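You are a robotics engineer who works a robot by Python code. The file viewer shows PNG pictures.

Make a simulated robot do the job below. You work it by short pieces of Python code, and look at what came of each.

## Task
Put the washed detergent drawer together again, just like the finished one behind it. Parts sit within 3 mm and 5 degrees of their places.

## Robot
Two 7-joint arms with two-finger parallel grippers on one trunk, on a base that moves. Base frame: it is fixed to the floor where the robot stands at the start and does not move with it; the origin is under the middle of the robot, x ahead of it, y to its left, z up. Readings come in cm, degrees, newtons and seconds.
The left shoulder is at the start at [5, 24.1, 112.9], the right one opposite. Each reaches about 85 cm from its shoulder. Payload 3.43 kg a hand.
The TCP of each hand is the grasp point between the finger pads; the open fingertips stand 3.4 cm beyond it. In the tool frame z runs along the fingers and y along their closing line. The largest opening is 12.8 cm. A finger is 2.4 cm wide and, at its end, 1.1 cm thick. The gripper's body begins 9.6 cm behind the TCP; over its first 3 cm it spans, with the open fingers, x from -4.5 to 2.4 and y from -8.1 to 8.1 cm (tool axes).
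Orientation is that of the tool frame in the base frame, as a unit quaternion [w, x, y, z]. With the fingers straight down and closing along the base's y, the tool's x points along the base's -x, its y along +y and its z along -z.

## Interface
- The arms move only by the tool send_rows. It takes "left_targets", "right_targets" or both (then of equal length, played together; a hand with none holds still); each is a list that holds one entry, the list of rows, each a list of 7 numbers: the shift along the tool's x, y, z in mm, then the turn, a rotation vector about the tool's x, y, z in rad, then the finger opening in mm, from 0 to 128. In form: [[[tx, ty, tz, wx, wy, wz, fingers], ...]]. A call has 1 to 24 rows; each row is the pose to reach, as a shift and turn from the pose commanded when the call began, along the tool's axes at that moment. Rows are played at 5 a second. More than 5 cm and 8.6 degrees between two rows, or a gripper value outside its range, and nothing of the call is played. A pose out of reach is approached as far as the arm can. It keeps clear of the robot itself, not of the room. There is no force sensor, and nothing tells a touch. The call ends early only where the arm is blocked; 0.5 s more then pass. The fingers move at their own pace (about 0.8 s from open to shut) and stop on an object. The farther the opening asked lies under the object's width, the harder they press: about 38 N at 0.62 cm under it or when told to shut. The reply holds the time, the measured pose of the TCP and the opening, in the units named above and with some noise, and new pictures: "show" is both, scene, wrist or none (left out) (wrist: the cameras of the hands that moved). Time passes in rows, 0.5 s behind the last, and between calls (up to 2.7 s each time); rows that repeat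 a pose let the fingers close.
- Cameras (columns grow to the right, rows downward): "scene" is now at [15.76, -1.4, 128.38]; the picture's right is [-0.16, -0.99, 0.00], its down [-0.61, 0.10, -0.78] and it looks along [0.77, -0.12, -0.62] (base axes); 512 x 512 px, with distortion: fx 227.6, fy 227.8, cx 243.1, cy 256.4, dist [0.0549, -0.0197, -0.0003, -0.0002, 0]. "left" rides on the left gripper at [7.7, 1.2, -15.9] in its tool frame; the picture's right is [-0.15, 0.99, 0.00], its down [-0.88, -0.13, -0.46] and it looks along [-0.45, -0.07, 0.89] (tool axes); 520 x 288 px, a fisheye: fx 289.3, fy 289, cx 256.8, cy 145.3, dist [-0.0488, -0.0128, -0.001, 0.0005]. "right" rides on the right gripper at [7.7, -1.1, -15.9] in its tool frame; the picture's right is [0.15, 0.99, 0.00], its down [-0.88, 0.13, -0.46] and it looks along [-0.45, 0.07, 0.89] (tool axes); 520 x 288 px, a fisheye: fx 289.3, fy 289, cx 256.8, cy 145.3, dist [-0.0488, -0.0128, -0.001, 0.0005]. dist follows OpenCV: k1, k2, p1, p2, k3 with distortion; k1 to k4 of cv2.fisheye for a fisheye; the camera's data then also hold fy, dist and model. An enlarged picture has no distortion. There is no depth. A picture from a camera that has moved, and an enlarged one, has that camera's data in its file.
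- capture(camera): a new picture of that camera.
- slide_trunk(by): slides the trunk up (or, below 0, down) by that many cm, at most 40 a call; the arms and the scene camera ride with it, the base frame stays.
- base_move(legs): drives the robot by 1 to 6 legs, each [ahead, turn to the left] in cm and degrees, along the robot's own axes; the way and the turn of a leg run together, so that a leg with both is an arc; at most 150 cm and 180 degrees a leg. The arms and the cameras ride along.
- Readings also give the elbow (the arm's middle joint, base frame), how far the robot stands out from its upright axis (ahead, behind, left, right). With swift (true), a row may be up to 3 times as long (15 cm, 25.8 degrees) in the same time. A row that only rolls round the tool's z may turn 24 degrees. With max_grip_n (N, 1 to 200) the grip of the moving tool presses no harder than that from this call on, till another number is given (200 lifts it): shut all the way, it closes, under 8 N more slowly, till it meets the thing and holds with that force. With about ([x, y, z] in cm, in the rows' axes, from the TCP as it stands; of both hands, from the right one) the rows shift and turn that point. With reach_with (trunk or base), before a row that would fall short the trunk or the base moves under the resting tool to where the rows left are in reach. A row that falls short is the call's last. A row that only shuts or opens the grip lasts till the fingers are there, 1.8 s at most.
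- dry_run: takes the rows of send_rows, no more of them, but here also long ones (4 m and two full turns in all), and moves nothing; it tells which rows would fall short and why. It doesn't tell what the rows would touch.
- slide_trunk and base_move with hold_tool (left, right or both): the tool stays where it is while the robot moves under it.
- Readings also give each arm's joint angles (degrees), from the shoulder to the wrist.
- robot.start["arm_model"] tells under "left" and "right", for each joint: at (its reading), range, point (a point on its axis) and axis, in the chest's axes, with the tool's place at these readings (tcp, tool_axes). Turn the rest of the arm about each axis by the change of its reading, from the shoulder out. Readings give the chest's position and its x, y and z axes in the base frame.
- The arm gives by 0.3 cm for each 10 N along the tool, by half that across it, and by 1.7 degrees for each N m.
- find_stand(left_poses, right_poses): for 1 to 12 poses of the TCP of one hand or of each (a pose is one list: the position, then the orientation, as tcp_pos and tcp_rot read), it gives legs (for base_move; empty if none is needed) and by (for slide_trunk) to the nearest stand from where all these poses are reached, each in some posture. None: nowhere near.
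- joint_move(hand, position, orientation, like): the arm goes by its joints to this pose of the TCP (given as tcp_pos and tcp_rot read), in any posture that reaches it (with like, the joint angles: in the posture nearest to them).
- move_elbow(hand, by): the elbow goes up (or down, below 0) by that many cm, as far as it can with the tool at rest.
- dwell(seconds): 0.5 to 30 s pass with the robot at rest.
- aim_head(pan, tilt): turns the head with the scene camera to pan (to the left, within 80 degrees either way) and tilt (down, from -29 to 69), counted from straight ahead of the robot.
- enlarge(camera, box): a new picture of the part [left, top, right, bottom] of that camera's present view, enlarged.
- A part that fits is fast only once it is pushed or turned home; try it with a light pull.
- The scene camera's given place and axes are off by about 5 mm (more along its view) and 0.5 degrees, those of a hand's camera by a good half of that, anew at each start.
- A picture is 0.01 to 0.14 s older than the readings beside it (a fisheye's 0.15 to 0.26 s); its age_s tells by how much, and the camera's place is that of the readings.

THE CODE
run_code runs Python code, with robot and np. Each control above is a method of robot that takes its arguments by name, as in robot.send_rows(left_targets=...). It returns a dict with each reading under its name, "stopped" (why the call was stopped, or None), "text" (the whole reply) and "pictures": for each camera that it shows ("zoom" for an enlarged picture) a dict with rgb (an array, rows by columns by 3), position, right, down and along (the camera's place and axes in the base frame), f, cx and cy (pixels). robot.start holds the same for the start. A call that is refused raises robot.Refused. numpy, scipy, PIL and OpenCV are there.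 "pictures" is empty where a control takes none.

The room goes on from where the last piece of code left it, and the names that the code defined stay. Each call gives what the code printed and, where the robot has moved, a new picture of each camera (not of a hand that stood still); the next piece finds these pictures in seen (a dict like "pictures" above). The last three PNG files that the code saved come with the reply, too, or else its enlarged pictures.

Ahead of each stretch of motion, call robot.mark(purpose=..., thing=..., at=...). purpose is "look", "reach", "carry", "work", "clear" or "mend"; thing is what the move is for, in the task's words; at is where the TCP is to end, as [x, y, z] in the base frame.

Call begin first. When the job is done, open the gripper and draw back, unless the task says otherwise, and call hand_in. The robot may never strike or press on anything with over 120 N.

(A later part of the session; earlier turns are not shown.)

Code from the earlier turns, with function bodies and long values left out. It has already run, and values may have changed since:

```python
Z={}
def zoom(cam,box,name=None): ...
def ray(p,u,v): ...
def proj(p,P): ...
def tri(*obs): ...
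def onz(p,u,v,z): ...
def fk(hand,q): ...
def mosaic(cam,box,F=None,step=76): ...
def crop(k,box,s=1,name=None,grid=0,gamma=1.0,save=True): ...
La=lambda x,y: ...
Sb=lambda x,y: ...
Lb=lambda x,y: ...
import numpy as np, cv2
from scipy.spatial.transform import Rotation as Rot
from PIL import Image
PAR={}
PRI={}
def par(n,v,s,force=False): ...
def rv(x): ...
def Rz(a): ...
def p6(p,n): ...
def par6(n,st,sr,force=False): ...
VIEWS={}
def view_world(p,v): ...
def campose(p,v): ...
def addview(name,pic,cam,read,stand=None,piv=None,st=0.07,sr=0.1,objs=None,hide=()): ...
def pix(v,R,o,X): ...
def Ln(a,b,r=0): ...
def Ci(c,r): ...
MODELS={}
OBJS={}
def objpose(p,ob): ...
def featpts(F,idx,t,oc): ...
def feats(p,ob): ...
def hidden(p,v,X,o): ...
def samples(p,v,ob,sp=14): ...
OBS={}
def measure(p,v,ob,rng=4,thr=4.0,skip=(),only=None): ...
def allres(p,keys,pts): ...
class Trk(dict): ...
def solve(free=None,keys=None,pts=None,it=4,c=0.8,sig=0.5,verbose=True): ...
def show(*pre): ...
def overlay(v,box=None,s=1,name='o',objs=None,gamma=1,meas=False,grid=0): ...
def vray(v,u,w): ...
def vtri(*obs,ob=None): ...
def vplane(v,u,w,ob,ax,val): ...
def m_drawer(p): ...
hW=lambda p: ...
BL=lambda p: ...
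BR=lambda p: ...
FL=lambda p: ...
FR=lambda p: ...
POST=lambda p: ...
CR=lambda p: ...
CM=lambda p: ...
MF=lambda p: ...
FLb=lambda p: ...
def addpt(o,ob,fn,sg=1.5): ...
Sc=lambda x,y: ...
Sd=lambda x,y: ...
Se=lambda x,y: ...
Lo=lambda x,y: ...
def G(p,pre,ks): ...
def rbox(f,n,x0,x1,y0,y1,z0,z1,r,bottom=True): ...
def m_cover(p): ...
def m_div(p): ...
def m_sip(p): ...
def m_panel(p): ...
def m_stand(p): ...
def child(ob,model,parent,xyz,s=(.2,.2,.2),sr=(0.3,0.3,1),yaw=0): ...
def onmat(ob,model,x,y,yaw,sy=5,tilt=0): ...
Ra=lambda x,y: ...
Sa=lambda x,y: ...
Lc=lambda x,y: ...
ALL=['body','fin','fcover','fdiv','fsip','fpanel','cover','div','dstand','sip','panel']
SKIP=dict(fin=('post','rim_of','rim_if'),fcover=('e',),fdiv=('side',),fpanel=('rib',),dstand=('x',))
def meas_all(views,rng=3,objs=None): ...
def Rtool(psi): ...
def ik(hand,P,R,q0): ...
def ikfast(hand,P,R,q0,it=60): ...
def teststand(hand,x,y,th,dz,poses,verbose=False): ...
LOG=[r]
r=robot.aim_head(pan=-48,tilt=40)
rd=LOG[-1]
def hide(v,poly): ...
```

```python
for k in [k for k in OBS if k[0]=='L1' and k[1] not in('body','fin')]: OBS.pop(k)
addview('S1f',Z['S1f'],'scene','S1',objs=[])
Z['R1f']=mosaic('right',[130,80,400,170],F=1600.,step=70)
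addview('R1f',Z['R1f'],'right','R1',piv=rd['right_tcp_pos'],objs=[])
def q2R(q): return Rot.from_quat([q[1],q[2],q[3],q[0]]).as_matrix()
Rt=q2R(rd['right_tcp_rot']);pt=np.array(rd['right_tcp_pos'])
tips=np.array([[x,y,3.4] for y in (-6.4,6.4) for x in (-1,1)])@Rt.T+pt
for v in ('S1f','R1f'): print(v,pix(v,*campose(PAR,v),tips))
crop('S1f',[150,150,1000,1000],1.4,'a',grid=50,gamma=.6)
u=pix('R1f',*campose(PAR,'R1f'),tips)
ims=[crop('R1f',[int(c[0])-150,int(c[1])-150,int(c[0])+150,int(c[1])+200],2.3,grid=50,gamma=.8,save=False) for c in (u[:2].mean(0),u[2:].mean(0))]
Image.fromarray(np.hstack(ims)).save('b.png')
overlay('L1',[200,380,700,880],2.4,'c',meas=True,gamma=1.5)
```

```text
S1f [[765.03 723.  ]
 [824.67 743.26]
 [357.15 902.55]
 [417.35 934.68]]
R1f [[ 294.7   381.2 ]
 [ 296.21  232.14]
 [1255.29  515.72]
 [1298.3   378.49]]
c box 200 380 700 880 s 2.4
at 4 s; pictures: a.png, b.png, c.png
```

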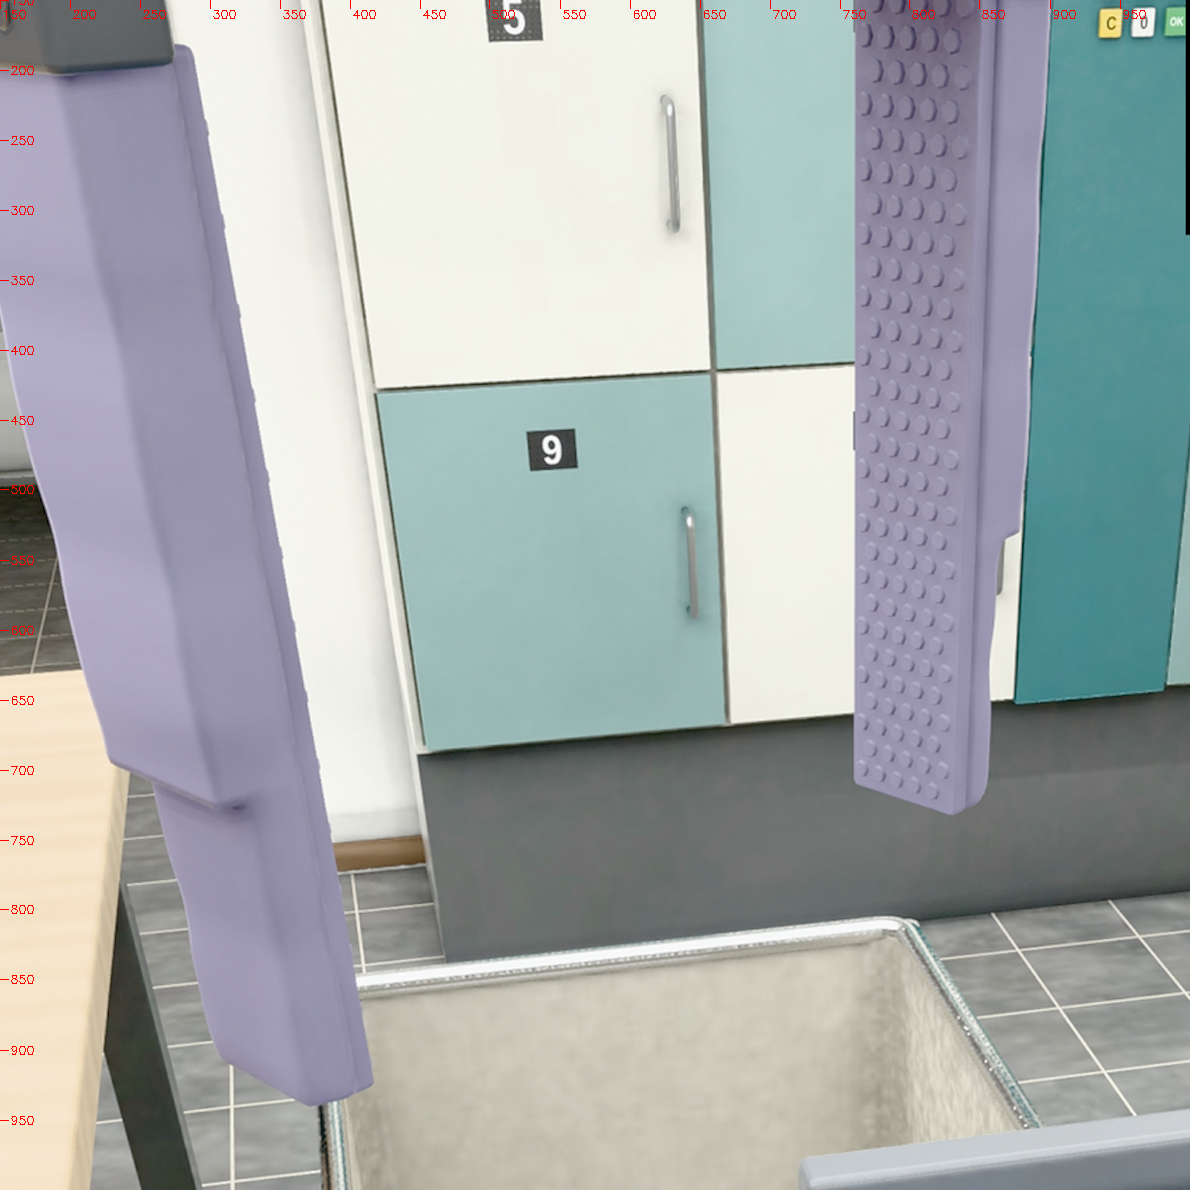

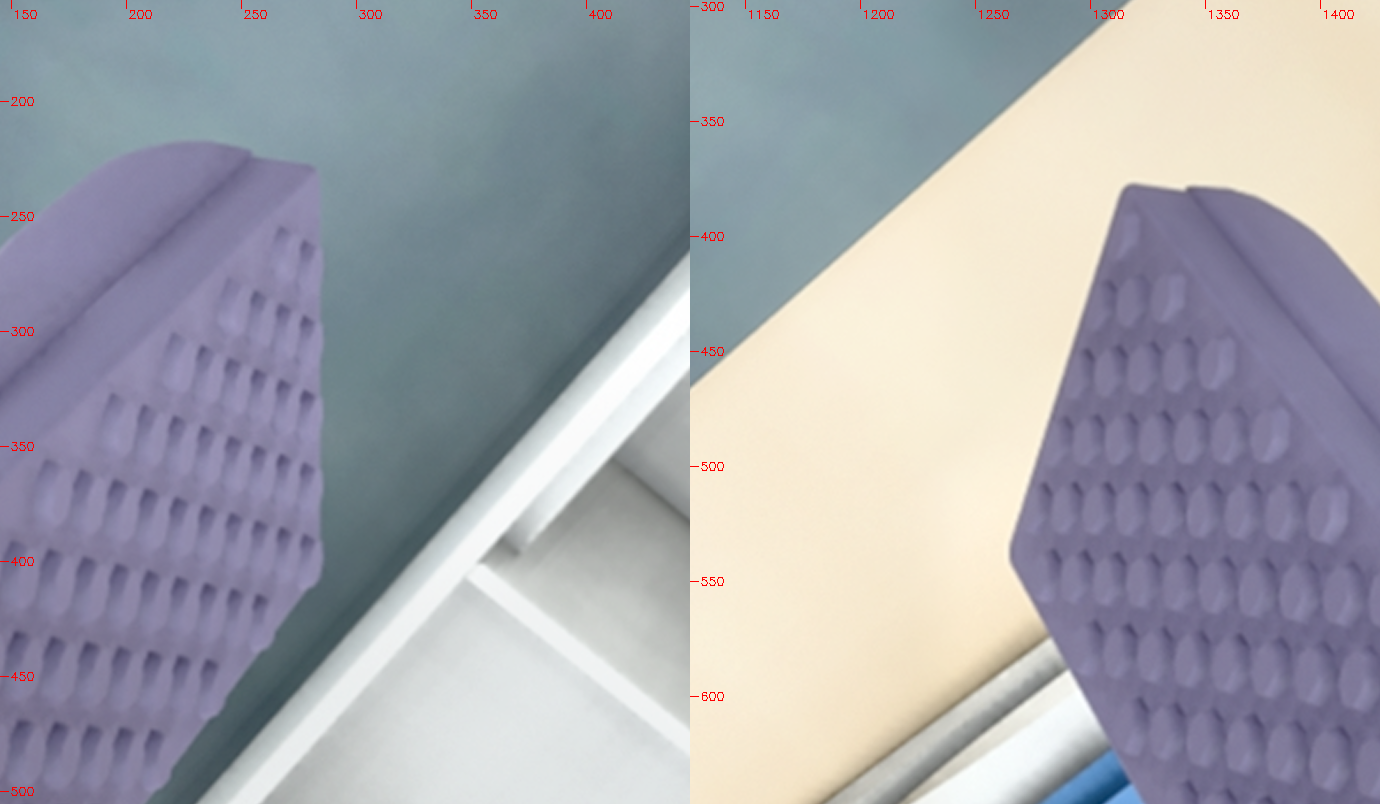

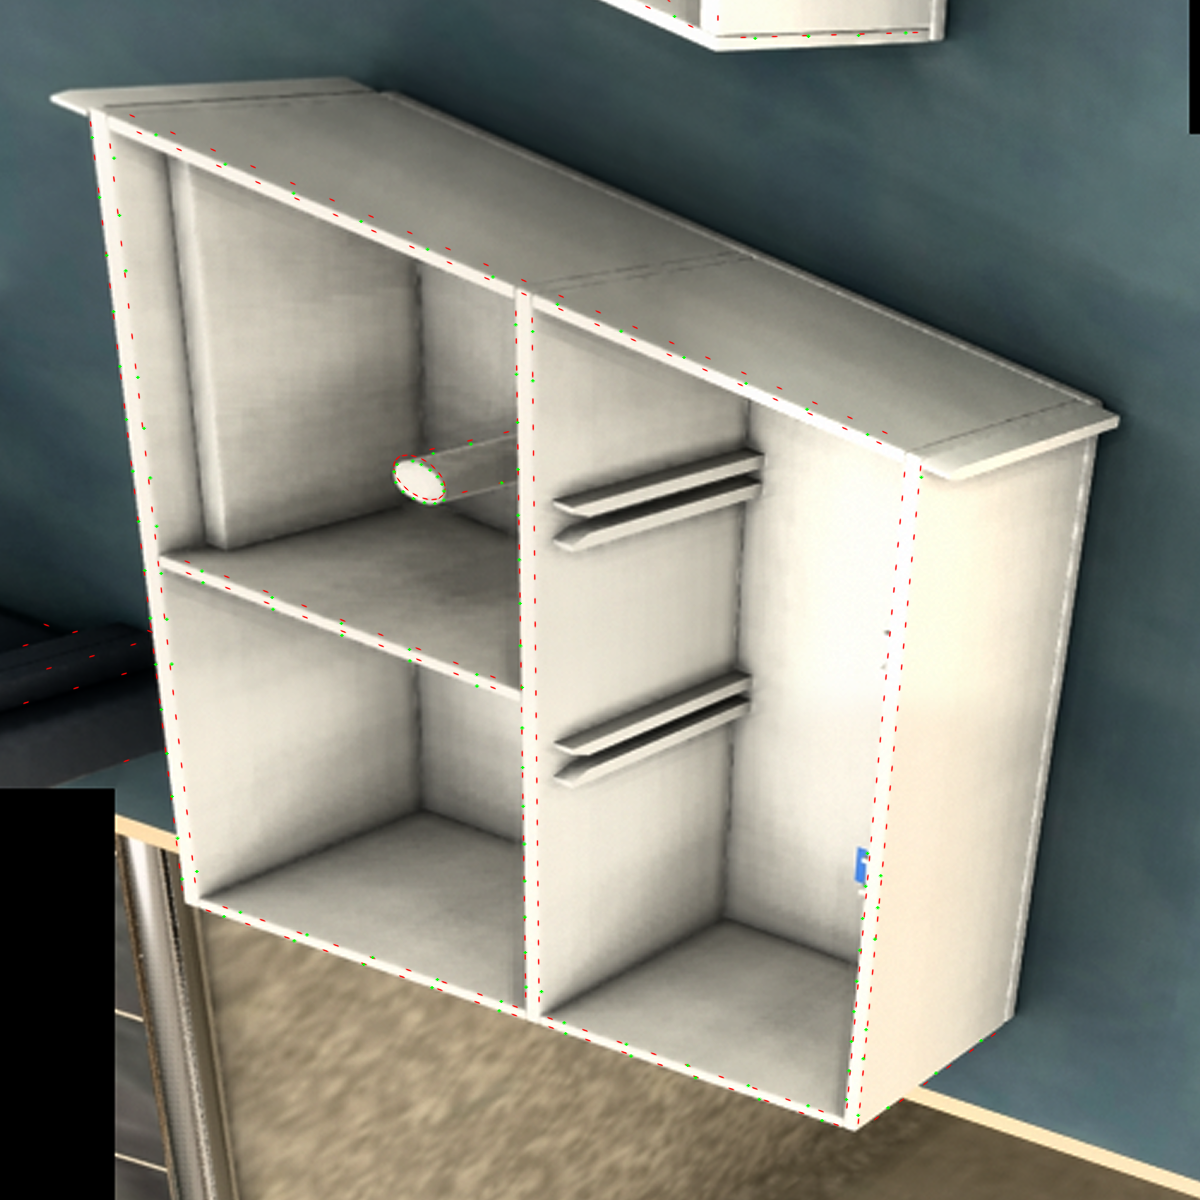

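```python
src3=r'''
_samples0=globals().get('_samples0',samples)
SHIFT={}
def samples(p,v,ob,sp=14):
    n,I,T,u,nr=_samples0(p,v,ob,sp)
    return n,I,T,u+SHIFT.get((v,ob),0),nr
def align(v,ob,R=12,skip=()):
    SHIFT.pop((v,ob),None)
    names,I,T,u,nr=samples(PAR,v,ob)
    k=np.array([not any(names[i].startswith(s) for s in skip) for i in I],bool)
    if k.sum()<8: return None
    u=u[k];nr=nr[k];V=VIEWS[v]
    if 'gx' not in V: V['gy'],V['gx']=np.gradient(V['sm'],axis=(0,1))
    H,W=V['bad'].shape;d=np.arange(-R,R+1);sc=np.zeros((len(d),len(d)))
    for i,dy in enumerate(d):
        y=np.clip(np.round(u[:,1]+dy).astype(int),0,H-1)[None];x=np.clip(np.round(u[None,:,0]+d[:,None]).astype(int),0,W-1)
        g=V['gx'][y,x]*nr[None,:,0:1]+V['gy'][y,x]*nr[None,:,1:2];g=np.sqrt((g**2).mean(-1));sc[i]=(g/(g+8)).mean(1)
    i,j=np.unravel_index(sc.argmax(),sc.shape);SHIFT[(v,ob)]=np.array([d[j],d[i]],float)
    return d[j],d[i],round(sc.max(),2)
'''
open('fitlib3.py','w').write(src3);exec(src3)
for ob in ('body','fin'):
    print(align('L1',ob,8,SKIP.get(ob,())));measure(PAR,'L1',ob,rng=2.5,skip=SKIP.get(ob,()))
SHIFT.clear();solve(it=2,verbose=False)
for k in range(2):
    meas_all(VIEWS,2);solve(it=2,verbose=k==1)
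show('d.','zm','body','fin','m_','st_');show('n_')
for nm,a,b in (('-y near',(284,228),(832,732)),('-y far',(286,405),(760,708)),('+y near',(1316,377),(417,924))):
    X,e=vtri(('R1f',*a),('S1f',*b));print(nm,(X-pt)@Rt,e)
for a in ((284,228),(286,405),(1316,377),(1265,539)):
    o,d=vray('R1f',*a);o=(o-pt)@Rt;d=d@Rt;print(o+d*(3.4-o[2])/d[2],o)
```

```text
(np.int64(0), np.int64(3), np.float64(0.52))
(np.int64(0), np.int64(6), np.float64(0.6))
S0/body:320:0.15 S0/fin:293:0.11 L0/body:258:0.16 L0/fin:271:0.17 R0/body:43:0.28 R0/fin:204:0.13 S0/fcover:44:0.20 S0/fdiv:50:0.21 S0/fsip:17:0.32 S0/fpanel:89:0.27 S0/cover:105:0.19 S0/div:56:0.15 S0/sip:48:0.31 S0/panel:137:0.25 L0/fcover:44:0.20 L0/fdiv:63:0.28 L0/fsip:22:0.43 L0/fpanel:96:0.31 L0/cover:118:0.19 L0/div:50:0.29 L0/panel:22:0.65 R0/fcover:5:0.51 R0/fdiv:52:0.19 R0/fpanel:80:0.20 R0/cover:118:0.13 R0/div:65:0.15 R0/sip:14:0.09 S1/cover:106:0.12 S1/sip:48:0.30 S1/fcover:44:0.16 S1/fsip:22:0.37 S1/body:321:0.20 S1/fin:262:0.18 R1/cover:101:0.21 R1/sip:48:0.23 R1/fcover:39:0.36 R1/fsip:22:0.38 R1/body:372:0.12 R1/fin:226:0.17 L1/body:139:0.17 L1/fin:71:0.09 S1/fdiv:17:0.10 S1/fpanel:34:0.21 S1/div:43:0.18 S1/panel:125:0.25 R1/fpanel:40:0.28 R1/div:2:0.31 R1/panel:79:0.22 L1/fcover:23:0.17 L1/fdiv:1:0.59 L1/fsip:17:0.50 L1/fpanel:3:0.17 L1/sip:11:0.29 L1/panel:6:0.56
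pts [2.3 1.  2.7]
d.L=19.971(0.067)  d.W=14.982(0.050)  d.H=5.438(0.021)  d.t=0.296(0.002)  d.vm=-0.004(0.002)  d.uc=10.135(0.034)  d.fl=0.650(0.300)  d.up=6.978(0.025)  d.vp=-3.792(0.014)  d.rp=0.502(0.004)  d.hp=3.636(0.019)  zm=85.594(0.220)  body.x=58.770(0.163)  body.y=5.623(0.141)  body.yaw=-0.475(0.149)  fin.x=44.750(0.143)  fin.y=-10.990(0.136)  fin.yaw=90.338(0.149)  m_scene.x=0.132(0.108)  m_scene.y=-0.077(0.146)  m_scene.z=-0.346(0.139)  m_scene.a=0.091(0.051)  m_scene.b=0.089(0.121)  m_scene.c=0.444(0.103)  m_left.x=-0.079(0.139)  m_left.y=0.047(0.146)  m_left.z=0.028(0.166)  m_left.a=-0.126(0.071)  m_left.b=-0.092(0.095)  m_left.c=-0.032(0.137)  m_right.x=0.221(0.144)  m_right.y=0.092(0.141)  m_right.z=0.118(0.162)  m_right.a=0.228(0.072)  m_right.b=-0.151(0.094)  m_right.c=-0.124(0.137)  st_0.x=0.018(0.054)  st_0.y=-0.006(0.061)  st_0.z=0.000(0.026)  st_0.a=0.009(0.027)  st_0.b=0.002(0.026)  st_0.c=-0.019(0.060)
n_S0.x=-0.002(0.029)  n_S0.y=0.000(0.029)  n_S0.z=0.005(0.027)  n_S0.a=0.000(0.045)  n_S0.b=0.000(0.045)  n_S0.c=0.004(0.046)  n_L0.x=0.049(0.059)  n_L0.y=-0.015(0.058)  n_L0.z=0.011(0.053)  n_L0.a=-0.013(0.071)  n_L0.b=-0.030(0.071)  n_L0.c=0.032(0.075)  n_R0.x=-0.030(0.059)  n_R0.y=0.009(0.059)  n_R0.z=-0.036(0.052)  n_R0.a=0.073(0.071)  n_R0.b=0.049(0.071)  n_R0.c=0.002(0.075)  n_S1.x=0.004(0.044)  n_S1.y=-0.003(0.045)  n_S1.z=-0.011(0.035)  n_S1.a=0.011(0.051)  n_S1.b=-0.009(0.050)  n_S1.c=-0.033(0.065)  n_R1.x=0.026(0.059)  n_R1.y=0.030(0.058)  n_R1.z=0.031(0.052)  n_R1.a=-0.090(0.071)  n_R1.b=-0.080(0.071)  n_R1.c=-0.000(0.075)  n_L1.x=-0.042(0.060)  n_L1.y=-0.020(0.059)  n_L1.z=-0.011(0.053)  n_L1.a=-0.009(0.071)  n_L1.b=0.011(0.071)  n_L1.c=-0.032(0.075)
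-y near [ 1.04 -6.43  3.12] [0.02, 0.02]
-y far [-1.3  -6.38  3.09] [0.0, 0.0]
+y near [1.   6.53 3.08] [0.0, 0.0]
[ 0.93 -6.5   3.4 ] [  7.45  -0.97 -15.85]
[-1.45 -6.47  3.4 ] [  7.45  -0.97 -15.85]
[0.89 6.65 3.4 ] [  7.45  -0.97 -15.85]
[-1.49  6.65  3.4 ] [  7.45  -0.97 -15.85]
at 4 s; pictures: none, as the robot has not moved
```

```python
def camR(p): 
    u,_,vt=np.linalg.svd(np.stack([p['right'],p['down'],p['along']],1));return u@vt
RTC=Rot.from_matrix([q2R(robot.start['right_tcp_rot']).T@camR(Z['R0']),q2R(LOG[-1]['right_tcp_rot']).T@camR(Z['R1'])]).mean().as_matrix();print(RTC.T.round(4).tolist())
TTC=np.array([7.7,-1.1,-15.9])
def toolpose(p,v):
    Rw,tw=view_world(p,v);R=VIEWS[v]['R0']@RTC.T
    return Rw@R,Rw@(VIEWS[v]['pic']['position']-R@TTC)+tw
MODELS['none']=lambda p:({'x':Ln((0,0,0),(0,0,1))},[])
OBJS['toolR1']=dict(model='none',posefn=lambda p:toolpose(p,'R1'))
par('f.w',1.17,.05);par('f.g',6.46,.05);par('f.z',3.3,.1);par('f.x',0,.05);par('f.y',0,.05)
fc=lambda sx,sy:(lambda p:(p['f.x']+sx*p['f.w'],p['f.y']+sy*p['f.g'],p['f.z']))
for o,fn in ((('R1f',284,228),fc(1,-1)),(('S1f',832,732),fc(1,-1)),(('R1f',286,405),fc(-1,-1)),(('S1f',760,708),fc(-1,-1)),(('R1f',1316,377),fc(1,1)),(('S1f',417,924),fc(1,1)),(('R1f',1265,539),fc(-1,1))): addpt(o,'toolR1',fn,1.5)
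solve(it=2,verbose=False);show('f.','m_','zm','body','div','cover','sip','panel')
def psi_of(R): return np.degrees(np.arctan2(-R[1,0],-R[0,0]))
def desc(R,P):
    ps=psi_of(R);return '%s psi %.2f tilt(wx,wy) %s'%(np.round(P,3).tolist(),ps,np.degrees(Rot.from_matrix(R@Rtool(ps).T).as_rotvec()[:2]).round(2).tolist())
print(desc(*toolpose(PAR,'R1')))
CMD=dict(R=Rtool(35.15),P=toolpose(PAR,'R1')[1].copy(),g=128.)
from scipy.interpolate import BSpline
def plan(ctrl,R1=None,dpsi=None,g=None,vmax=3.8,wmax=7.6,n=None,rw=(0,1),gw=(0,1),ramp=2.5,start=None):
    """smooth rows through B-spline control points; rotation and fingers blend on the way"""
    C=start or CMD
    pts=np.array([C['P']]+[np.array(c,float) for c in ctrl]);k=min(3,len(pts)-1)
    kn=np.r_[[0]*k,np.linspace(0,1,len(pts)-k+1),[1]*k];sp=BSpline(kn,pts,k)
    u=np.linspace(0,1,400);X=sp(u);s=np.r_[0,np.cumsum(np.linalg.norm(np.diff(X,axis=0),axis=1))];sn=s/s[-1] if s[-1]>1e-9 else u
    R1=C['R'] if R1 is None else R1
    if dpsi is None: dpsi=(psi_of(R1)-psi_of(C['R'])+180)%360-180
    rest=Rot.from_matrix(R1@(Rz(dpsi)@C['R']).T).as_rotvec()
    def blend(w):
        a=np.clip((sn-w[0])/(w[1]-w[0]),0,1)
        if w==(0,1): return a
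        b=np.convolve(np.r_[[0]*15,a,[1]*15],np.ones(31)/31,'valid');return (b-b[0])/(b[-1]-b[0])
    fr=blend(rw);fg=blend(gw);ang=abs(dpsi)+np.degrees(np.linalg.norm(rest))
    cost=np.r_[0,np.cumsum(np.maximum(np.diff(s)/vmax,np.diff(fr)*ang/wmax)+1e-9)]
    if n is None: n=max(2,int(np.ceil(cost[-1]+ramp)))
    t=np.linspace(0,n,n*50+1);rp=min(ramp,n/2);vel=np.minimum(1,np.minimum(t,n-t)/rp);vel=np.sin(vel*np.pi/2)
    c=np.cumsum(vel);c=c[50::50]/c[-1]*cost[-1]
    g=C['g'] if g is None else g;out=[]
    for ci in c:
        f=np.interp(ci,cost,fr)
        out.append((np.array([np.interp(ci,cost,X[:,j]) for j in range(3)]),rv(rest*f)@Rz(dpsi*f)@C['R'],C['g']+(g-C['g'])*np.interp(ci,cost,fg)))
    return out
def torows(path):
    return [[*((P-CMD['P'])@CMD['R']*10).tolist(),*Rot.from_matrix(CMD['R'].T@R).as_rotvec().tolist(),float(np.clip(g,0,128))] for P,R,g in path]
def last(path): return dict(P=path[-1][0],R=path[-1][1],g=path[-1][2])
def run(path,**kw):
    for i in range(0,len(path),24):
        ch=path[i:i+24];r=robot.send_rows(right_targets=[torows(ch)],**kw);LOG.append(r)
        if r['stopped']: print('STOPPED',r['text']);return r
        CMD.update(last(ch))
    print('t',r['time'],'cmd',desc(CMD['R'],CMD['P']),'\n read',desc(q2R(r['right_tcp_rot']),r['right_tcp_pos']),'open',r['right_opening'],r['right_joint angles'],'elbow',r['right_elbow'],'chest',r['chest position'])
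    extra=[l for l in r['text'].split('\n') if l.split(':')[0] not in r]
    if extra: print(extra)
    return r
def dry(path): print(robot.dry_run(right_targets=[torows(path)])['text'])
def W(ob,p): R,t=objpose(PAR,ob);return R@np.array(p,float)+t
G1=W('div',(0,0,4.3+3.3));print(G1)
pa=plan([[52,-12,116],G1+[0,0,14],G1+[0,0,4.3]],Rtool(90+PAR['div.yaw']),g=32,rw=(0,.9));print(len(pa));dry(pa)
S1=W('body',(5.48,3.675,.39+7.6))
dry(pa[3::3]+[(G1,Rtool(90),32),(G1+[0,0,8],Rtool(90),32),((G1+S1)/2+[0,0,10],Rtool(90),32),(S1+[0,0,7],Rtool(90),32),(S1,Rtool(90),32)])
```

```text
[[0.1465, 0.9892, -0.0009], [-0.8807, 0.1301, -0.4554], [-0.4504, 0.0675, 0.8903]]
zm=85.390(0.127)  body.x=58.843(0.080)  body.y=5.507(0.073)  body.yaw=-0.480(0.091)  m_scene.x=0.243(0.076)  m_scene.y=0.011(0.089)  m_scene.z=-0.269(0.098)  m_scene.a=0.091(0.051)  m_scene.b=0.093(0.084)  m_scene.c=0.444(0.073)  m_left.x=-0.142(0.110)  m_left.y=0.017(0.098)  m_left.z=0.144(0.104)  m_left.a=-0.124(0.071)  m_left.b=-0.096(0.081)  m_left.c=-0.028(0.098)  m_right.x=0.063(0.054)  m_right.y=-0.007(0.062)  m_right.z=0.195(0.090)  m_right.a=0.231(0.071)  m_right.b=-0.168(0.075)  m_right.c=-0.154(0.064)  cover.x=59.627(0.089)  cover.y=-23.201(0.087)  cover.yaw=-80.168(0.106)  cover.tilt=0.000(0.000)  div.x=51.316(0.083)  div.y=-25.983(0.088)  div.yaw=0.324(0.109)  div.tilt=-0.117(0.086)  sip.x=70.116(0.100)  sip.y=-13.175(0.084)  sip.yaw=0.000(0.000)  sip.tilt=0.000(0.000)  panel.x=77.104(0.113)  panel.y=-16.599(0.093)  panel.yaw=-179.995(0.099)  panel.tilt=0.000(0.000)  f.w=1.175(0.010)  f.g=6.478(0.019)  f.z=3.253(0.086)  f.x=-0.011(0.047)  f.y=0.025(0.047)
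[52.629, 0.71, 117.864] psi 35.05 tilt(wx,wy) [0.0, -0.06]
[ 51.3  -25.98  92.99]
12
every row is in reach
every row is in reach
at 4 s; pictures: scene
```

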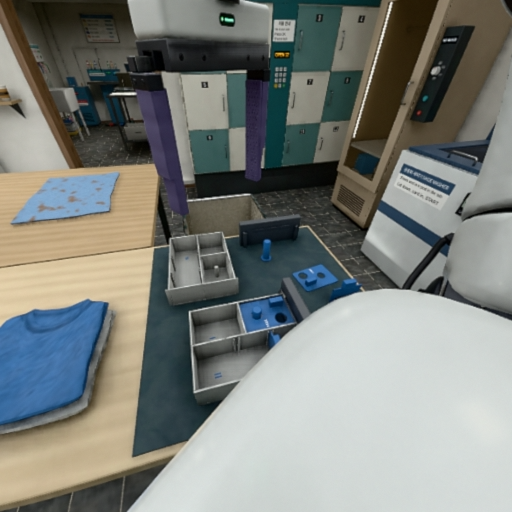

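```python
robot.mark(purpose='reach',thing='divider',at=G1.tolist())
r=run(pa)
```

```text
t 6.6 cmd [51.3, -25.983, 97.29] psi 90.32 tilt(wx,wy) [0.0, 0.0] 
 read [51.05, -25.92, 97.22] psi 90.49 tilt(wx,wy) [0.16, 0.16] open 3.22 [67.5, 129.4, -61.3, 131.8, 108.0, -88.6, -49.6] elbow [27.3, -44.31, 120.68] chest [8.51, 2.66, 113.08]
at 7 s; pictures: scene, right
```

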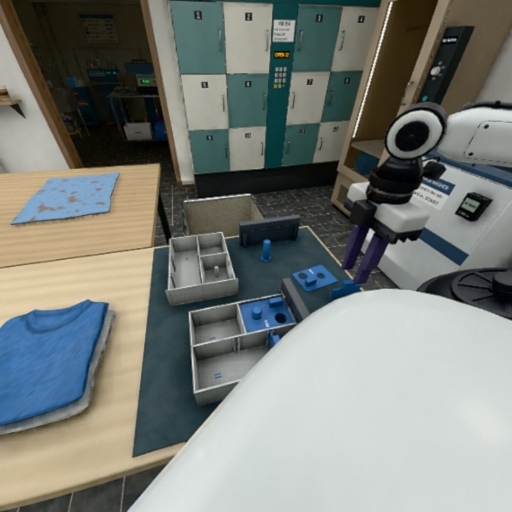

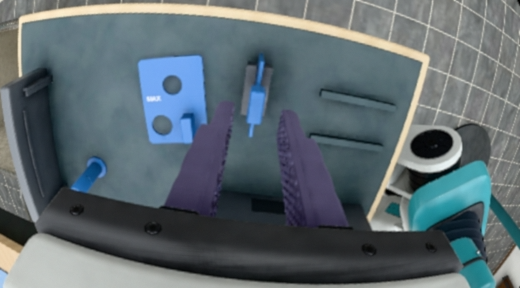

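```python
BODYPOLY=[(0,240),(20,212),(50,178),(75,186),(110,194),(150,202),(200,206),(260,213),(320,220),(370,223),(410,225),(452,221),(475,255),(519,287)]
NV=[1]
def objbox(cam,objs,pad=8):
    p=seen_now[cam];pts=[]
    for ob in objs:
        Ro,to=objpose(PAR,ob);n,F=feats(PAR,ob);pts+=list(F[:,1:4]@Ro.T+to)+list(F[F[:,0]==0][:,4:7]@Ro.T+to)
    pts=np.array(pts);pts=pts[(pts-p['position'])@p['along']>2];u=proj(p,pts);H,Wd=p['rgb'].shape[:2]
    return [int(max(0,u[:,0].min()-pad)),int(max(0,u[:,1].min()-pad)),int(min(Wd,u[:,0].max()+pad)),int(min(H if cam=='scene' else 230,u[:,1].max()+pad))]
seen_now={}
def snap(name,cam,objs,focus=None,box=None,F=None,read=None):
    seen_now[cam]=robot.capture(camera=cam)['pictures'][cam]
    box=box or objbox(cam,focus or objs)
    Z[name]=mosaic(cam,box,F=F or (1400. if cam=='scene' else 1300. if cam=='right' else 750.),step=80)
    p=Z[name];hd=[]
    if cam=='right':
        q=np.array([proj(p,sum(ray(seen_now[cam],*uv)))[0] for uv in BODYPOLY]);hd=[np.r_[q,[[q[-1,0],9000],[q[0,0],9000]]]]
    piv=LOG[-1][cam+'_tcp_pos'] if cam!='scene' else None
    addview(name,p,cam,read or name,piv=piv,objs=list(objs),hide=hd,st=.05,sr=.08)
    if cam=='scene':
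        q=np.array([proj(p,sum(ray(seen_now[cam],*uv)))[0] for uv in [(128,511),(200,427),(280,337),(325,301),(380,286),(440,291),(511,312),(511,511)]]);hide(name,q)
    print(name,box,p['rgb'].shape)
def fitview(v,objs=None,R=12,free=None):
    objs=objs or VIEWS[v]['objs']
    for ob in objs:
        a=align(v,ob,R,SKIP.get(ob,())) if ob!='dstand' else None
        if a is not None:
            n=measure(PAR,v,ob,rng=4,skip=SKIP.get(ob,()));print(ob,[float(x) for x in a],n,end='; ')
    SHIFT.clear();print()
def refit(views,n=2,rng=(3,2),free=None):
    solve(it=2,verbose=False,free=free)
    for r_ in rng: meas_all(views,r_);solve(it=2,verbose=False,free=free)
    ks=[k for k in OBS if k[0] in views];rl=allres(PAR,ks,[])
    print(' '.join('%s/%s:%d:%.2f'%(k[0],k[1],len(x),np.median(np.abs(x))) for k,x in zip(ks,rl)))
snap('R2','right',ALL,box=[0,20,330,200],F=1100.)
fitview('R2',['cover','div','sip','panel'])
refit(['R2'])
show('m_right','n_R','zm','div','cover','sip','panel','body')
Rt,Pt=toolpose(PAR,'R2');print('tool',desc(Rt,Pt));print('cmd',desc(CMD['R'],CMD['P']))
overlay('R2',objs=['cover','div'],s=2,name='a');overlay('R2',objs=['panel','sip'],s=2,name='b',gamma=.6)
```

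```text
R2 [0, 20, 330, 200] (1557, 2131, 3)
cover [9.0, -11.0, 0.55] 141; div [2.0, -10.0, 0.57] 101; sip [11.0, -12.0, 0.58] 37; panel [11.0, -6.0, 0.31] 68; 
R2/cover:139:0.35 R2/div:94:0.33 R2/sip:37:0.31 R2/panel:81:0.38 R2/fpanel:15:0.31
zm=85.029(0.102)  body.x=58.900(0.055)  body.y=5.588(0.058)  body.yaw=-0.519(0.076)  m_right.x=0.071(0.045)  m_right.y=-0.033(0.055)  m_right.z=0.059(0.086)  m_right.a=0.154(0.056)  m_right.b=-0.213(0.062)  m_right.c=-0.162(0.060)  n_R0.x=-0.016(0.053)  n_R0.y=-0.019(0.052)  n_R0.z=-0.179(0.044)  n_R0.a=0.109(0.059)  n_R0.b=0.151(0.060)  n_R0.c=-0.033(0.065)  cover.x=59.675(0.052)  cover.y=-23.298(0.051)  cover.yaw=-80.205(0.089)  cover.tilt=0.000(0.000)  div.x=51.307(0.051)  div.y=-26.087(0.051)  div.yaw=0.287(0.085)  div.tilt=-0.091(0.057)  sip.x=70.233(0.059)  sip.y=-13.215(0.054)  sip.yaw=0.000(0.000)  sip.tilt=0.000(0.000)  panel.x=77.267(0.067)  panel.y=-16.667(0.059)  panel.yaw=-180.028(0.082)  panel.tilt=0.000(0.000)  n_R1.x=0.020(0.046)  n_R1.y=0.114(0.049)  n_R1.z=-0.152(0.041)  n_R1.a=-0.071(0.055)  n_R1.b=0.014(0.056)  n_R1.c=-0.049(0.053)  n_R2.x=0.017(0.043)  n_R2.y=-0.036(0.044)  n_R2.z=0.179(0.040)  n_R2.a=0.116(0.057)  n_R2.b=-0.040(0.056)  n_R2.c=0.021(0.053)
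tool [51.28, -26.021, 97.316] psi 90.49 tilt(wx,wy) [0.21, 0.15]
cmd [51.3, -25.983, 97.29] psi 90.32 tilt(wx,wy) [0.0, 0.0]
a box 1275 663 1868 1080 s 2
b box 236 622 1192 1380 s 1.463
at 7 s; pictures: a.png, b.png
```

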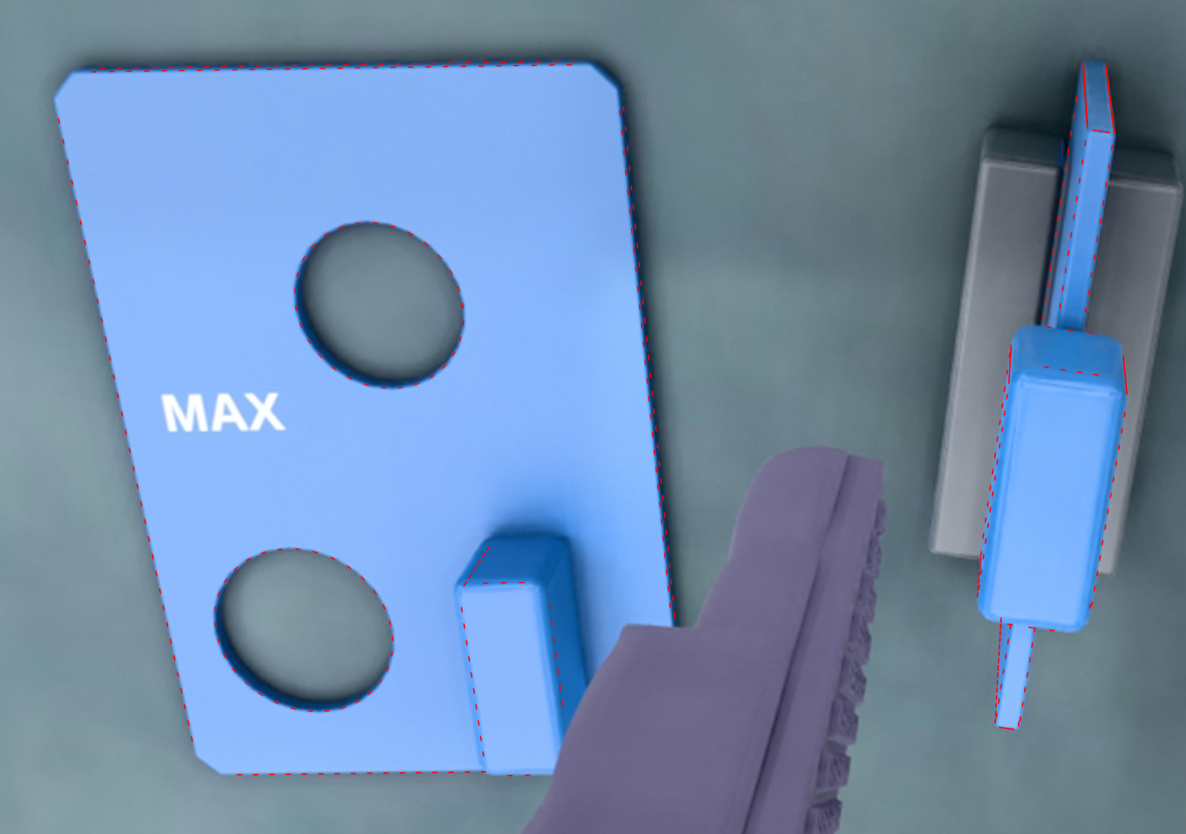

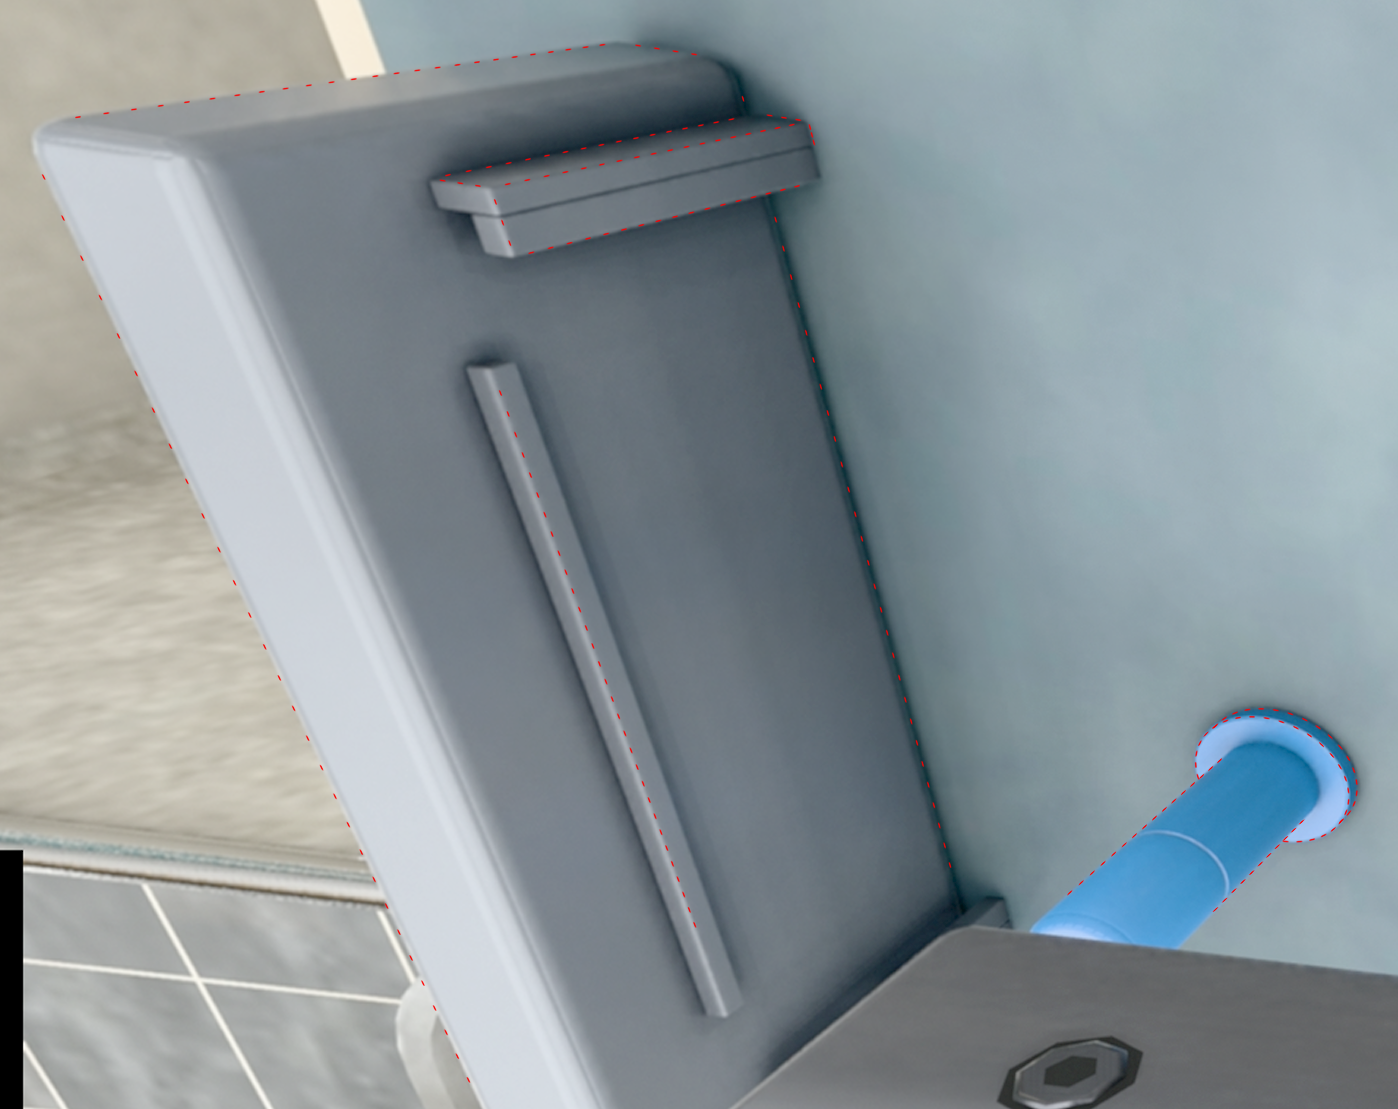

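```python
show('d.L','d.W','d.H','v.','f.')
for n in PAR:
    if n.startswith('n_R') or n.startswith('n_L'): PRI[n]=(0,0.15 if n[-1] in 'xyz' else 0.15)
solve(it=2,verbose=False);meas_all(['R2'],2);solve(it=2,verbose=False)
show('d.L','d.W','d.H','v.','f.');show('m_','n_','zm','div','cover','sip','panel','body')
Rt,Pt=toolpose(PAR,'R2');print('tool',desc(Rt,Pt));print('cmd',desc(CMD['R'],CMD['P']))
print('div tab top in tool',(W('div',(0,0,PAR['v.th']))-Pt)@Rt)
p=Z['R2'];print('cam-derived tcp',p['position']-camR(p)@RTC.T@TTC,LOG[-1]['right_tcp_pos'])
for rr in LOG:
    Rc=np.array(rr['chest axes']).T;print(Rc@fk('right',rr['right_joint angles'])[0]+rr['chest position'],rr['right_tcp_pos'])
```

```text
d.L=20.132(0.034)  d.W=15.102(0.026)  d.H=5.482(0.014)  v.W=6.941(0.013)  v.t=0.281(0.003)  v.h=4.683(0.011)  v.tl=2.807(0.007)  v.tw=1.210(0.005)  v.z0=4.686(0.015)  v.th=6.636(0.016)  v.r=0.216(0.011)  f.w=1.183(0.010)  f.g=6.516(0.016)  f.z=3.246(0.086)  f.x=0.001(0.039)  f.y=0.014(0.039)
d.L=20.054(0.052)  d.W=15.043(0.039)  d.H=5.458(0.018)  v.W=6.916(0.019)  v.t=0.280(0.003)  v.h=4.664(0.015)  v.tl=2.797(0.009)  v.tw=1.206(0.006)  v.z0=4.666(0.017)  v.th=6.609(0.020)  v.r=0.216(0.011)  f.w=1.178(0.010)  f.g=6.490(0.020)  f.z=3.243(0.088)  f.x=-0.006(0.046)  f.y=0.005(0.046)
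zm=85.200(0.135)  body.x=58.851(0.097)  body.y=5.543(0.099)  body.yaw=-0.466(0.101)  m_scene.x=0.235(0.103)  m_scene.y=0.122(0.107)  m_scene.z=-0.246(0.129)  m_scene.a=0.091(0.051)  m_scene.b=0.085(0.091)  m_scene.c=0.449(0.079)  m_left.x=-0.064(0.147)  m_left.y=-0.019(0.136)  m_left.z=0.202(0.138)  m_left.a=-0.113(0.099)  m_left.b=-0.074(0.107)  m_left.c=-0.031(0.122)  m_right.x=0.043(0.056)  m_right.y=-0.030(0.064)  m_right.z=0.141(0.094)  m_right.a=0.162(0.083)  m_right.b=-0.165(0.084)  m_right.c=-0.179(0.066)  n_S0.x=-0.005(0.029)  n_S0.y=0.001(0.029)  n_S0.z=0.005(0.027)  n_S0.a=0.001(0.045)  n_S0.b=0.000(0.045)  n_S0.c=0.002(0.047)  n_L0.x=0.077(0.107)  n_L0.y=-0.069(0.106)  n_L0.z=-0.024(0.101)  n_L0.a=-0.017(0.100)  n_L0.b=-0.036(0.100)  n_L0.c=0.028(0.105)  n_R0.x=0.009(0.094)  n_R0.y=-0.001(0.095)  n_R0.z=-0.158(0.086)  n_R0.a=0.103(0.080)  n_R0.b=0.134(0.086)  n_R0.c=-0.045(0.089)  cover.x=59.649(0.100)  cover.y=-23.230(0.097)  cover.yaw=-80.146(0.111)  cover.tilt=0.000(0.000)  div.x=51.315(0.095)  div.y=-26.016(0.097)  div.yaw=0.344(0.108)  div.tilt=-0.063(0.058)  sip.x=70.155(0.110)  sip.y=-13.176(0.098)  sip.yaw=0.000(0.000)  sip.tilt=0.000(0.000)  panel.x=77.165(0.123)  panel.y=-16.608(0.105)  panel.yaw=-179.968(0.106)  panel.tilt=0.000(0.000)  n_S1.x=0.009(0.044)  n_S1.y=-0.006(0.045)  n_S1.z=-0.015(0.035)  n_S1.a=0.010(0.051)  n_S1.b=-0.008(0.051)  n_S1.c=-0.026(0.069)  n_R1.x=-0.014(0.087)  n_R1.y=0.093(0.089)  n_R1.z=-0.101(0.084)  n_R1.a=-0.103(0.079)  n_R1.b=-0.015(0.081)  n_R1.c=-0.034(0.082)  n_L1.x=-0.068(0.110)  n_L1.y=0.003(0.114)  n_L1.z=-0.044(0.102)  n_L1.a=-0.007(0.100)  n_L1.b=-0.008(0.099)  n_L1.c=-0.028(0.104)  n_R2.x=0.023(0.094)  n_R2.y=0.014(0.098)  n_R2.z=0.338(0.092)  n_R2.a=0.132(0.086)  n_R2.b=-0.020(0.082)  n_R2.c=0.061(0.083)
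tool [51.286, -25.97, 97.474] psi 90.53 tilt(wx,wy) [0.22, 0.17]
cmd [51.3, -25.983, 97.29] psi 90.32 tilt(wx,wy) [0.0, 0.0]
div tab top in tool [ 0.07 -0.04  5.66]
cam-derived tcp [ 51.26 -25.98  97.14] [51.05, -25.92, 97.22]
[ 52.52   0.79 117.83] [52.47, 0.71, 117.84]
[ 52.52   0.81 117.85] [52.47, 0.72, 117.85]
[ 51.22 -25.91  97.25] [51.05, -25.92, 97.22]
at 7 s; pictures: none, as the robot has not moved
```

```python
r=robot.capture(camera='right');p=r['pictures']['right'];print(r['taken'],p['age_s'],p['position'],seen['right']['position'],seen['right']['age_s'])
print(np.abs(p['rgb'].astype(float)-seen['right']['rgb']).mean(),[ (t['age_s'],t['position']) for t in Z['R2']['tiles'][::5]])
snap('S2','scene',ALL,box=[155,190,420,330])
fitview('S2',['body','fin','cover','sip','panel']);refit(['S2']);show('n_S2')
print(Z['S2']['position'],Z['S1']['position'])
Rt,Pt=toolpose(PAR,'R2')
tips=np.array([[x,y,3.25] for y in (-1.68,1.68) for x in (-1.18,1.18)])@Rt.T+Pt
u=pix('S2',*campose(PAR,'S2'),tips);print(u)
c=u.mean(0).astype(int);im=crop('S2',[c[0]-120,c[1]-120,c[0]+120,c[1]+100],4,save=False,gamma=.6)
for q in (u-(c-120))*4: cv2.circle(im,tuple(q.astype(int).tolist()),3,(255,0,0),-1)
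Image.fromarray(im).save('a.png')
```

```text
0.237 [ 52.48 -33.7  113.02] [ 52.48 -33.7  113.02] 0.237
3.2392405626780625 [(0.237, array([ 52.48, -33.7 , 113.02])), (0.237, array([ 52.48, -33.7 , 113.02])), (0.237, array([ 52.48, -33.7 , 113.02]))]
S2 [155, 190, 420, 330] (898, 1668, 3)
body [0.0, 0.0, 0.65] 329; fin [0.0, 0.0, 0.76] 136; cover [0.0, 0.0, 0.66] 114; sip [0.0, 0.0, 0.66] 49; panel [0.0, 0.0, 0.49] 137; 
S2/body:303:0.17 S2/fin:136:0.10 S2/cover:97:0.12 S2/sip:47:0.16 S2/panel:121:0.27 S2/fcover:45:0.16 S2/fdiv:3:0.11 S2/fsip:22:0.30 S2/fpanel:33:0.18 S2/div:39:0.16
n_S2.x=-0.003(0.033)  n_S2.y=-0.014(0.034)  n_S2.z=-0.028(0.030)  n_S2.a=0.017(0.044)  n_S2.b=-0.026(0.043)  n_S2.c=-0.011(0.052)
[ 22.7    4.77 128.27] [ 22.7    4.77 128.15]
[[1180.97  500.03]
 [1239.69  489.26]
 [1237.25  565.72]
 [1298.57  553.79]]
at 7 s; pictures: a.png
```

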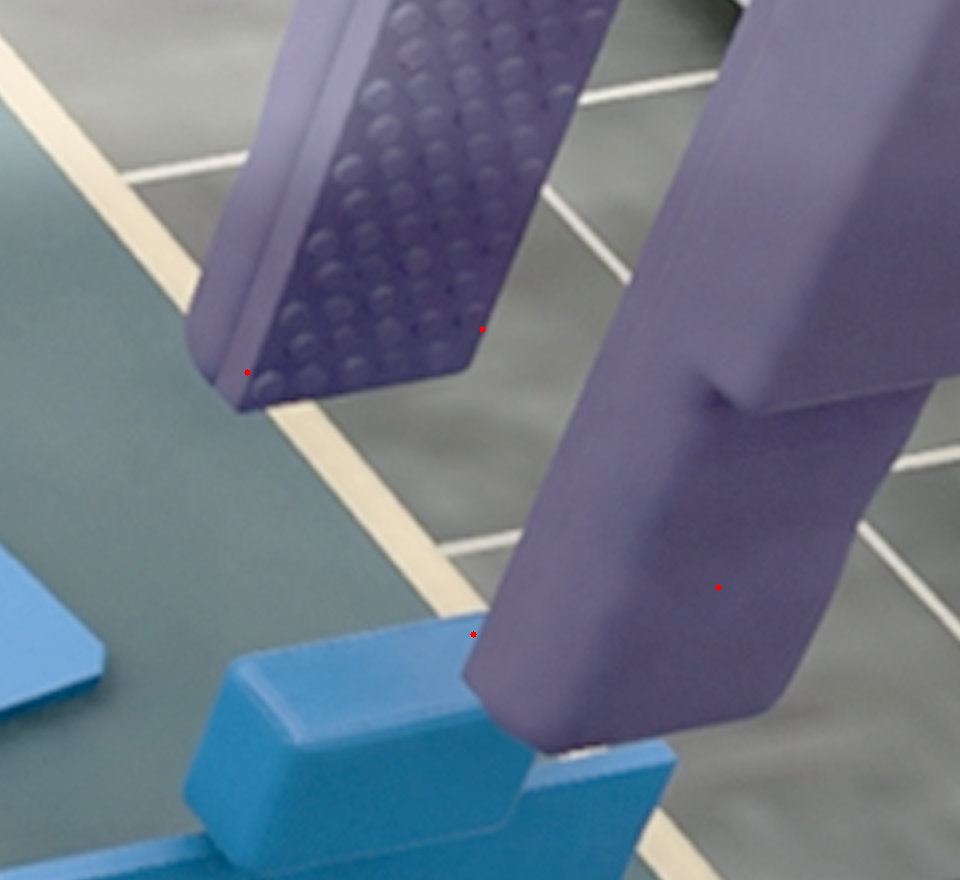

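```python
for n in PAR:
    if n.startswith('n_R') or n.startswith('n_L'): PRI[n]=(0,0.06 if n[-1] in 'xyz' else 0.09)
PRI['n_R2.z']=(0.4,.4);PRI['n_R2.x']=PRI['n_R2.y']=(0,.1)
# scene view of the fingertips at the pose of the readings
VIEWS['R2now']=dict(VIEWS['R2'],read='R2now',objs=[]);par6('n_R2now',.06,.09)
OBJS['toolR2']=dict(model='none',posefn=lambda p:toolpose(p,'R2now'))
fc2=lambda sx,sy,op:(lambda p:(p['f.x']+sx*p['f.w'],p['f.y']+sy*(p['f.g']-6.39+op/2),p['f.z']))
addpt(('S2',c[0]-120+240/4,c[1]-120+412/4),'toolR2',fc2(-1,-1,3.22));addpt(('S2',c[0]-120+469/4,c[1]-120+369/4),'toolR2',fc2(1,-1,3.22))
solve(it=3,verbose=False)
show('d.L','d.W','d.H','f.');show('m_','n_R','zm','div','cover','sip','panel','body')
print('tool',desc(*toolpose(PAR,'R2now')));print('cmd',desc(CMD['R'],CMD['P']))
```

```text
d.L=20.015(0.038)  d.W=15.016(0.028)  d.H=5.446(0.015)  f.w=1.175(0.010)  f.g=6.479(0.016)  f.z=3.251(0.086)  f.x=-0.010(0.040)  f.y=0.022(0.038)
zm=85.377(0.111)  body.x=58.850(0.062)  body.y=5.496(0.057)  body.yaw=-0.518(0.074)  m_scene.x=0.241(0.066)  m_scene.y=0.028(0.081)  m_scene.z=-0.257(0.089)  m_scene.a=0.106(0.044)  m_scene.b=0.116(0.071)  m_scene.c=0.475(0.062)  m_left.x=-0.146(0.097)  m_left.y=0.033(0.088)  m_left.z=0.157(0.099)  m_left.a=-0.127(0.065)  m_left.b=-0.106(0.073)  m_left.c=-0.001(0.087)  m_right.x=0.067(0.045)  m_right.y=-0.023(0.056)  m_right.z=0.189(0.086)  m_right.a=0.182(0.054)  m_right.b=-0.185(0.060)  m_right.c=-0.151(0.060)  n_R0.x=-0.007(0.046)  n_R0.y=0.008(0.047)  n_R0.z=-0.032(0.043)  n_R0.a=0.098(0.056)  n_R0.b=0.100(0.057)  n_R0.c=-0.040(0.059)  cover.x=59.620(0.065)  cover.y=-23.228(0.053)  cover.yaw=-80.195(0.086)  cover.tilt=0.000(0.000)  div.x=51.299(0.059)  div.y=-25.998(0.054)  div.yaw=0.297(0.083)  div.tilt=-0.064(0.056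)  sip.x=70.116(0.075)  sip.y=-13.201(0.053)  sip.yaw=0.000(0.000)  sip.tilt=0.000(0.000)  panel.x=77.110(0.085)  panel.y=-16.632(0.058)  panel.yaw=-179.995(0.080)  panel.tilt=0.000(0.000)  n_R1.x=-0.002(0.044)  n_R1.y=0.045(0.044)  n_R1.z=0.030(0.041)  n_R1.a=-0.093(0.053)  n_R1.b=-0.025(0.054)  n_R1.c=-0.049(0.051)  n_R2.x=0.029(0.054)  n_R2.y=0.029(0.059)  n_R2.z=0.518(0.057)  n_R2.a=0.116(0.058)  n_R2.b=0.005(0.058)  n_R2.c=0.044(0.053)  n_R2now.x=-0.000(0.052)  n_R2now.y=-0.010(0.050)  n_R2now.z=0.008(0.051)  n_R2now.a=-0.001(0.090)  n_R2now.b=-0.001(0.090)  n_R2now.c=0.000(0.090)
tool [51.263, -25.995, 97.144] psi 90.47 tilt(wx,wy) [0.09, 0.19]
cmd [51.3, -25.983, 97.29] psi 90.32 tilt(wx,wy) [0.0, 0.0]
at 7 s; pictures: none, as the robot has not moved
```

```python
Rt,Pt=toolpose(PAR,'R2now');CMD.update(R=Rt,P=Pt)
G1=W('div',(0,0,4.35+3.25))
pa=plan([G1],Rtool(90+PAR['div.yaw']),g=20,n=4)
pa+=[(pa[-1][0],pa[-1][1],0.)]
r=run(pa,max_grip_n=30)
```

```text
t 8.8 cmd [51.29, -25.998, 92.977] psi 90.30 tilt(wx,wy) [-0.0, -0.0] 
 read [51.13, -25.83, 93.15] psi 90.00 tilt(wx,wy) [-0.0, -0.16] open 1.09 [66.4, 129.2, -69.6, 133.8, 101.8, -80.8, -48.6] elbow [27.82, -44.06, 120.81] chest [8.51, 2.66, 113.08]
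at 9 s; pictures: scene, right
```

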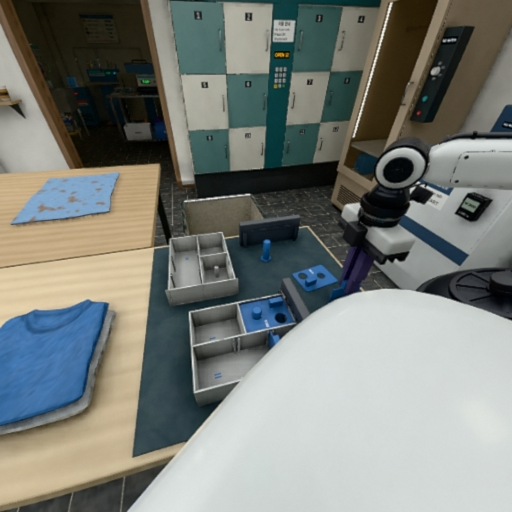

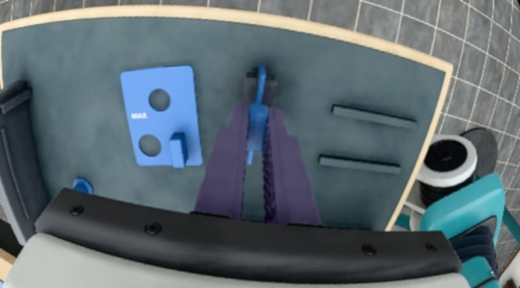

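```python
HELD={}
def grab(name,model,Rin,tin,st=.15,sr=1.5):
    par6('h_'+name,st,sr,True);HELD[name]=(model,Rin,np.array(tin,float))
def inhand(p,name):
    m,Rin,tin=HELD[name];R,t=p6(p,'h_'+name);return R@Rin,R@tin+t
def heldobj(name,v):
    ob='h'+name+'@'+v
    def fn(p):
        Rt,Pt=toolpose(p,v);R,t=inhand(p,name);return Rt@R,Rt@t+Pt
    OBJS[ob]=dict(model=HELD[name][0],posefn=fn);return ob
grab('div','div',Rtool(90).T,(0,0,7.6))
REST=[o for o in ALL if o!='div']
snap('R3','right',REST,box=[0,20,330,200],F=1100.)
VIEWS['R3']['objs'].append(heldobj('div','R3'))
fitview('R3',['cover','hdiv@R3','panel']);refit(['R3'])
show('n_R3','h_div');print('tool',desc(*toolpose(PAR,'R3')));print('cmd',desc(CMD['R'],CMD['P']))
R,t=objpose(PAR,'hdiv@R3');print(t,np.degrees(Rot.from_matrix(R).as_rotvec()),W('div',(0,0,0)))
overlay('R3',objs=['hdiv@R3'],s=3,name='a',meas=True)
```

```text
R3 [0, 20, 330, 200] (1557, 2131, 3)
cover [-1.0, 2.0, 0.72] 181; hdiv@R3 [0.0, -2.0, 0.52] 76; panel [-11.0, 2.0, 0.38] 79; 
R3/cover:166:0.28 R3/hdiv@R3:73:0.19 R3/panel:81:0.66 R3/sip:15:0.61
h_div.x=-0.008(0.037)  h_div.y=0.009(0.036)  h_div.z=0.062(0.080)  h_div.a=0.110(0.097)  h_div.b=0.162(0.182)  h_div.c=0.006(0.086)  n_R3.x=0.009(0.036)  n_R3.y=0.003(0.037)  n_R3.z=-0.020(0.038)  n_R3.a=-0.010(0.051)  n_R3.b=0.145(0.052)  n_R3.c=0.064(0.046)
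tool [51.31, -25.99, 93.122] psi 90.10 tilt(wx,wy) [0.12, -0.09]
cmd [51.29, -25.998, 92.977] psi 90.30 tilt(wx,wy) [-0.0, -0.0]
[ 51.33 -25.99  85.46] [-0.04 -0.2   0.1 ] [ 51.28 -25.99  85.44]
a box 1738 705 1875 1160 s 3
at 9 s; pictures: a.png
```

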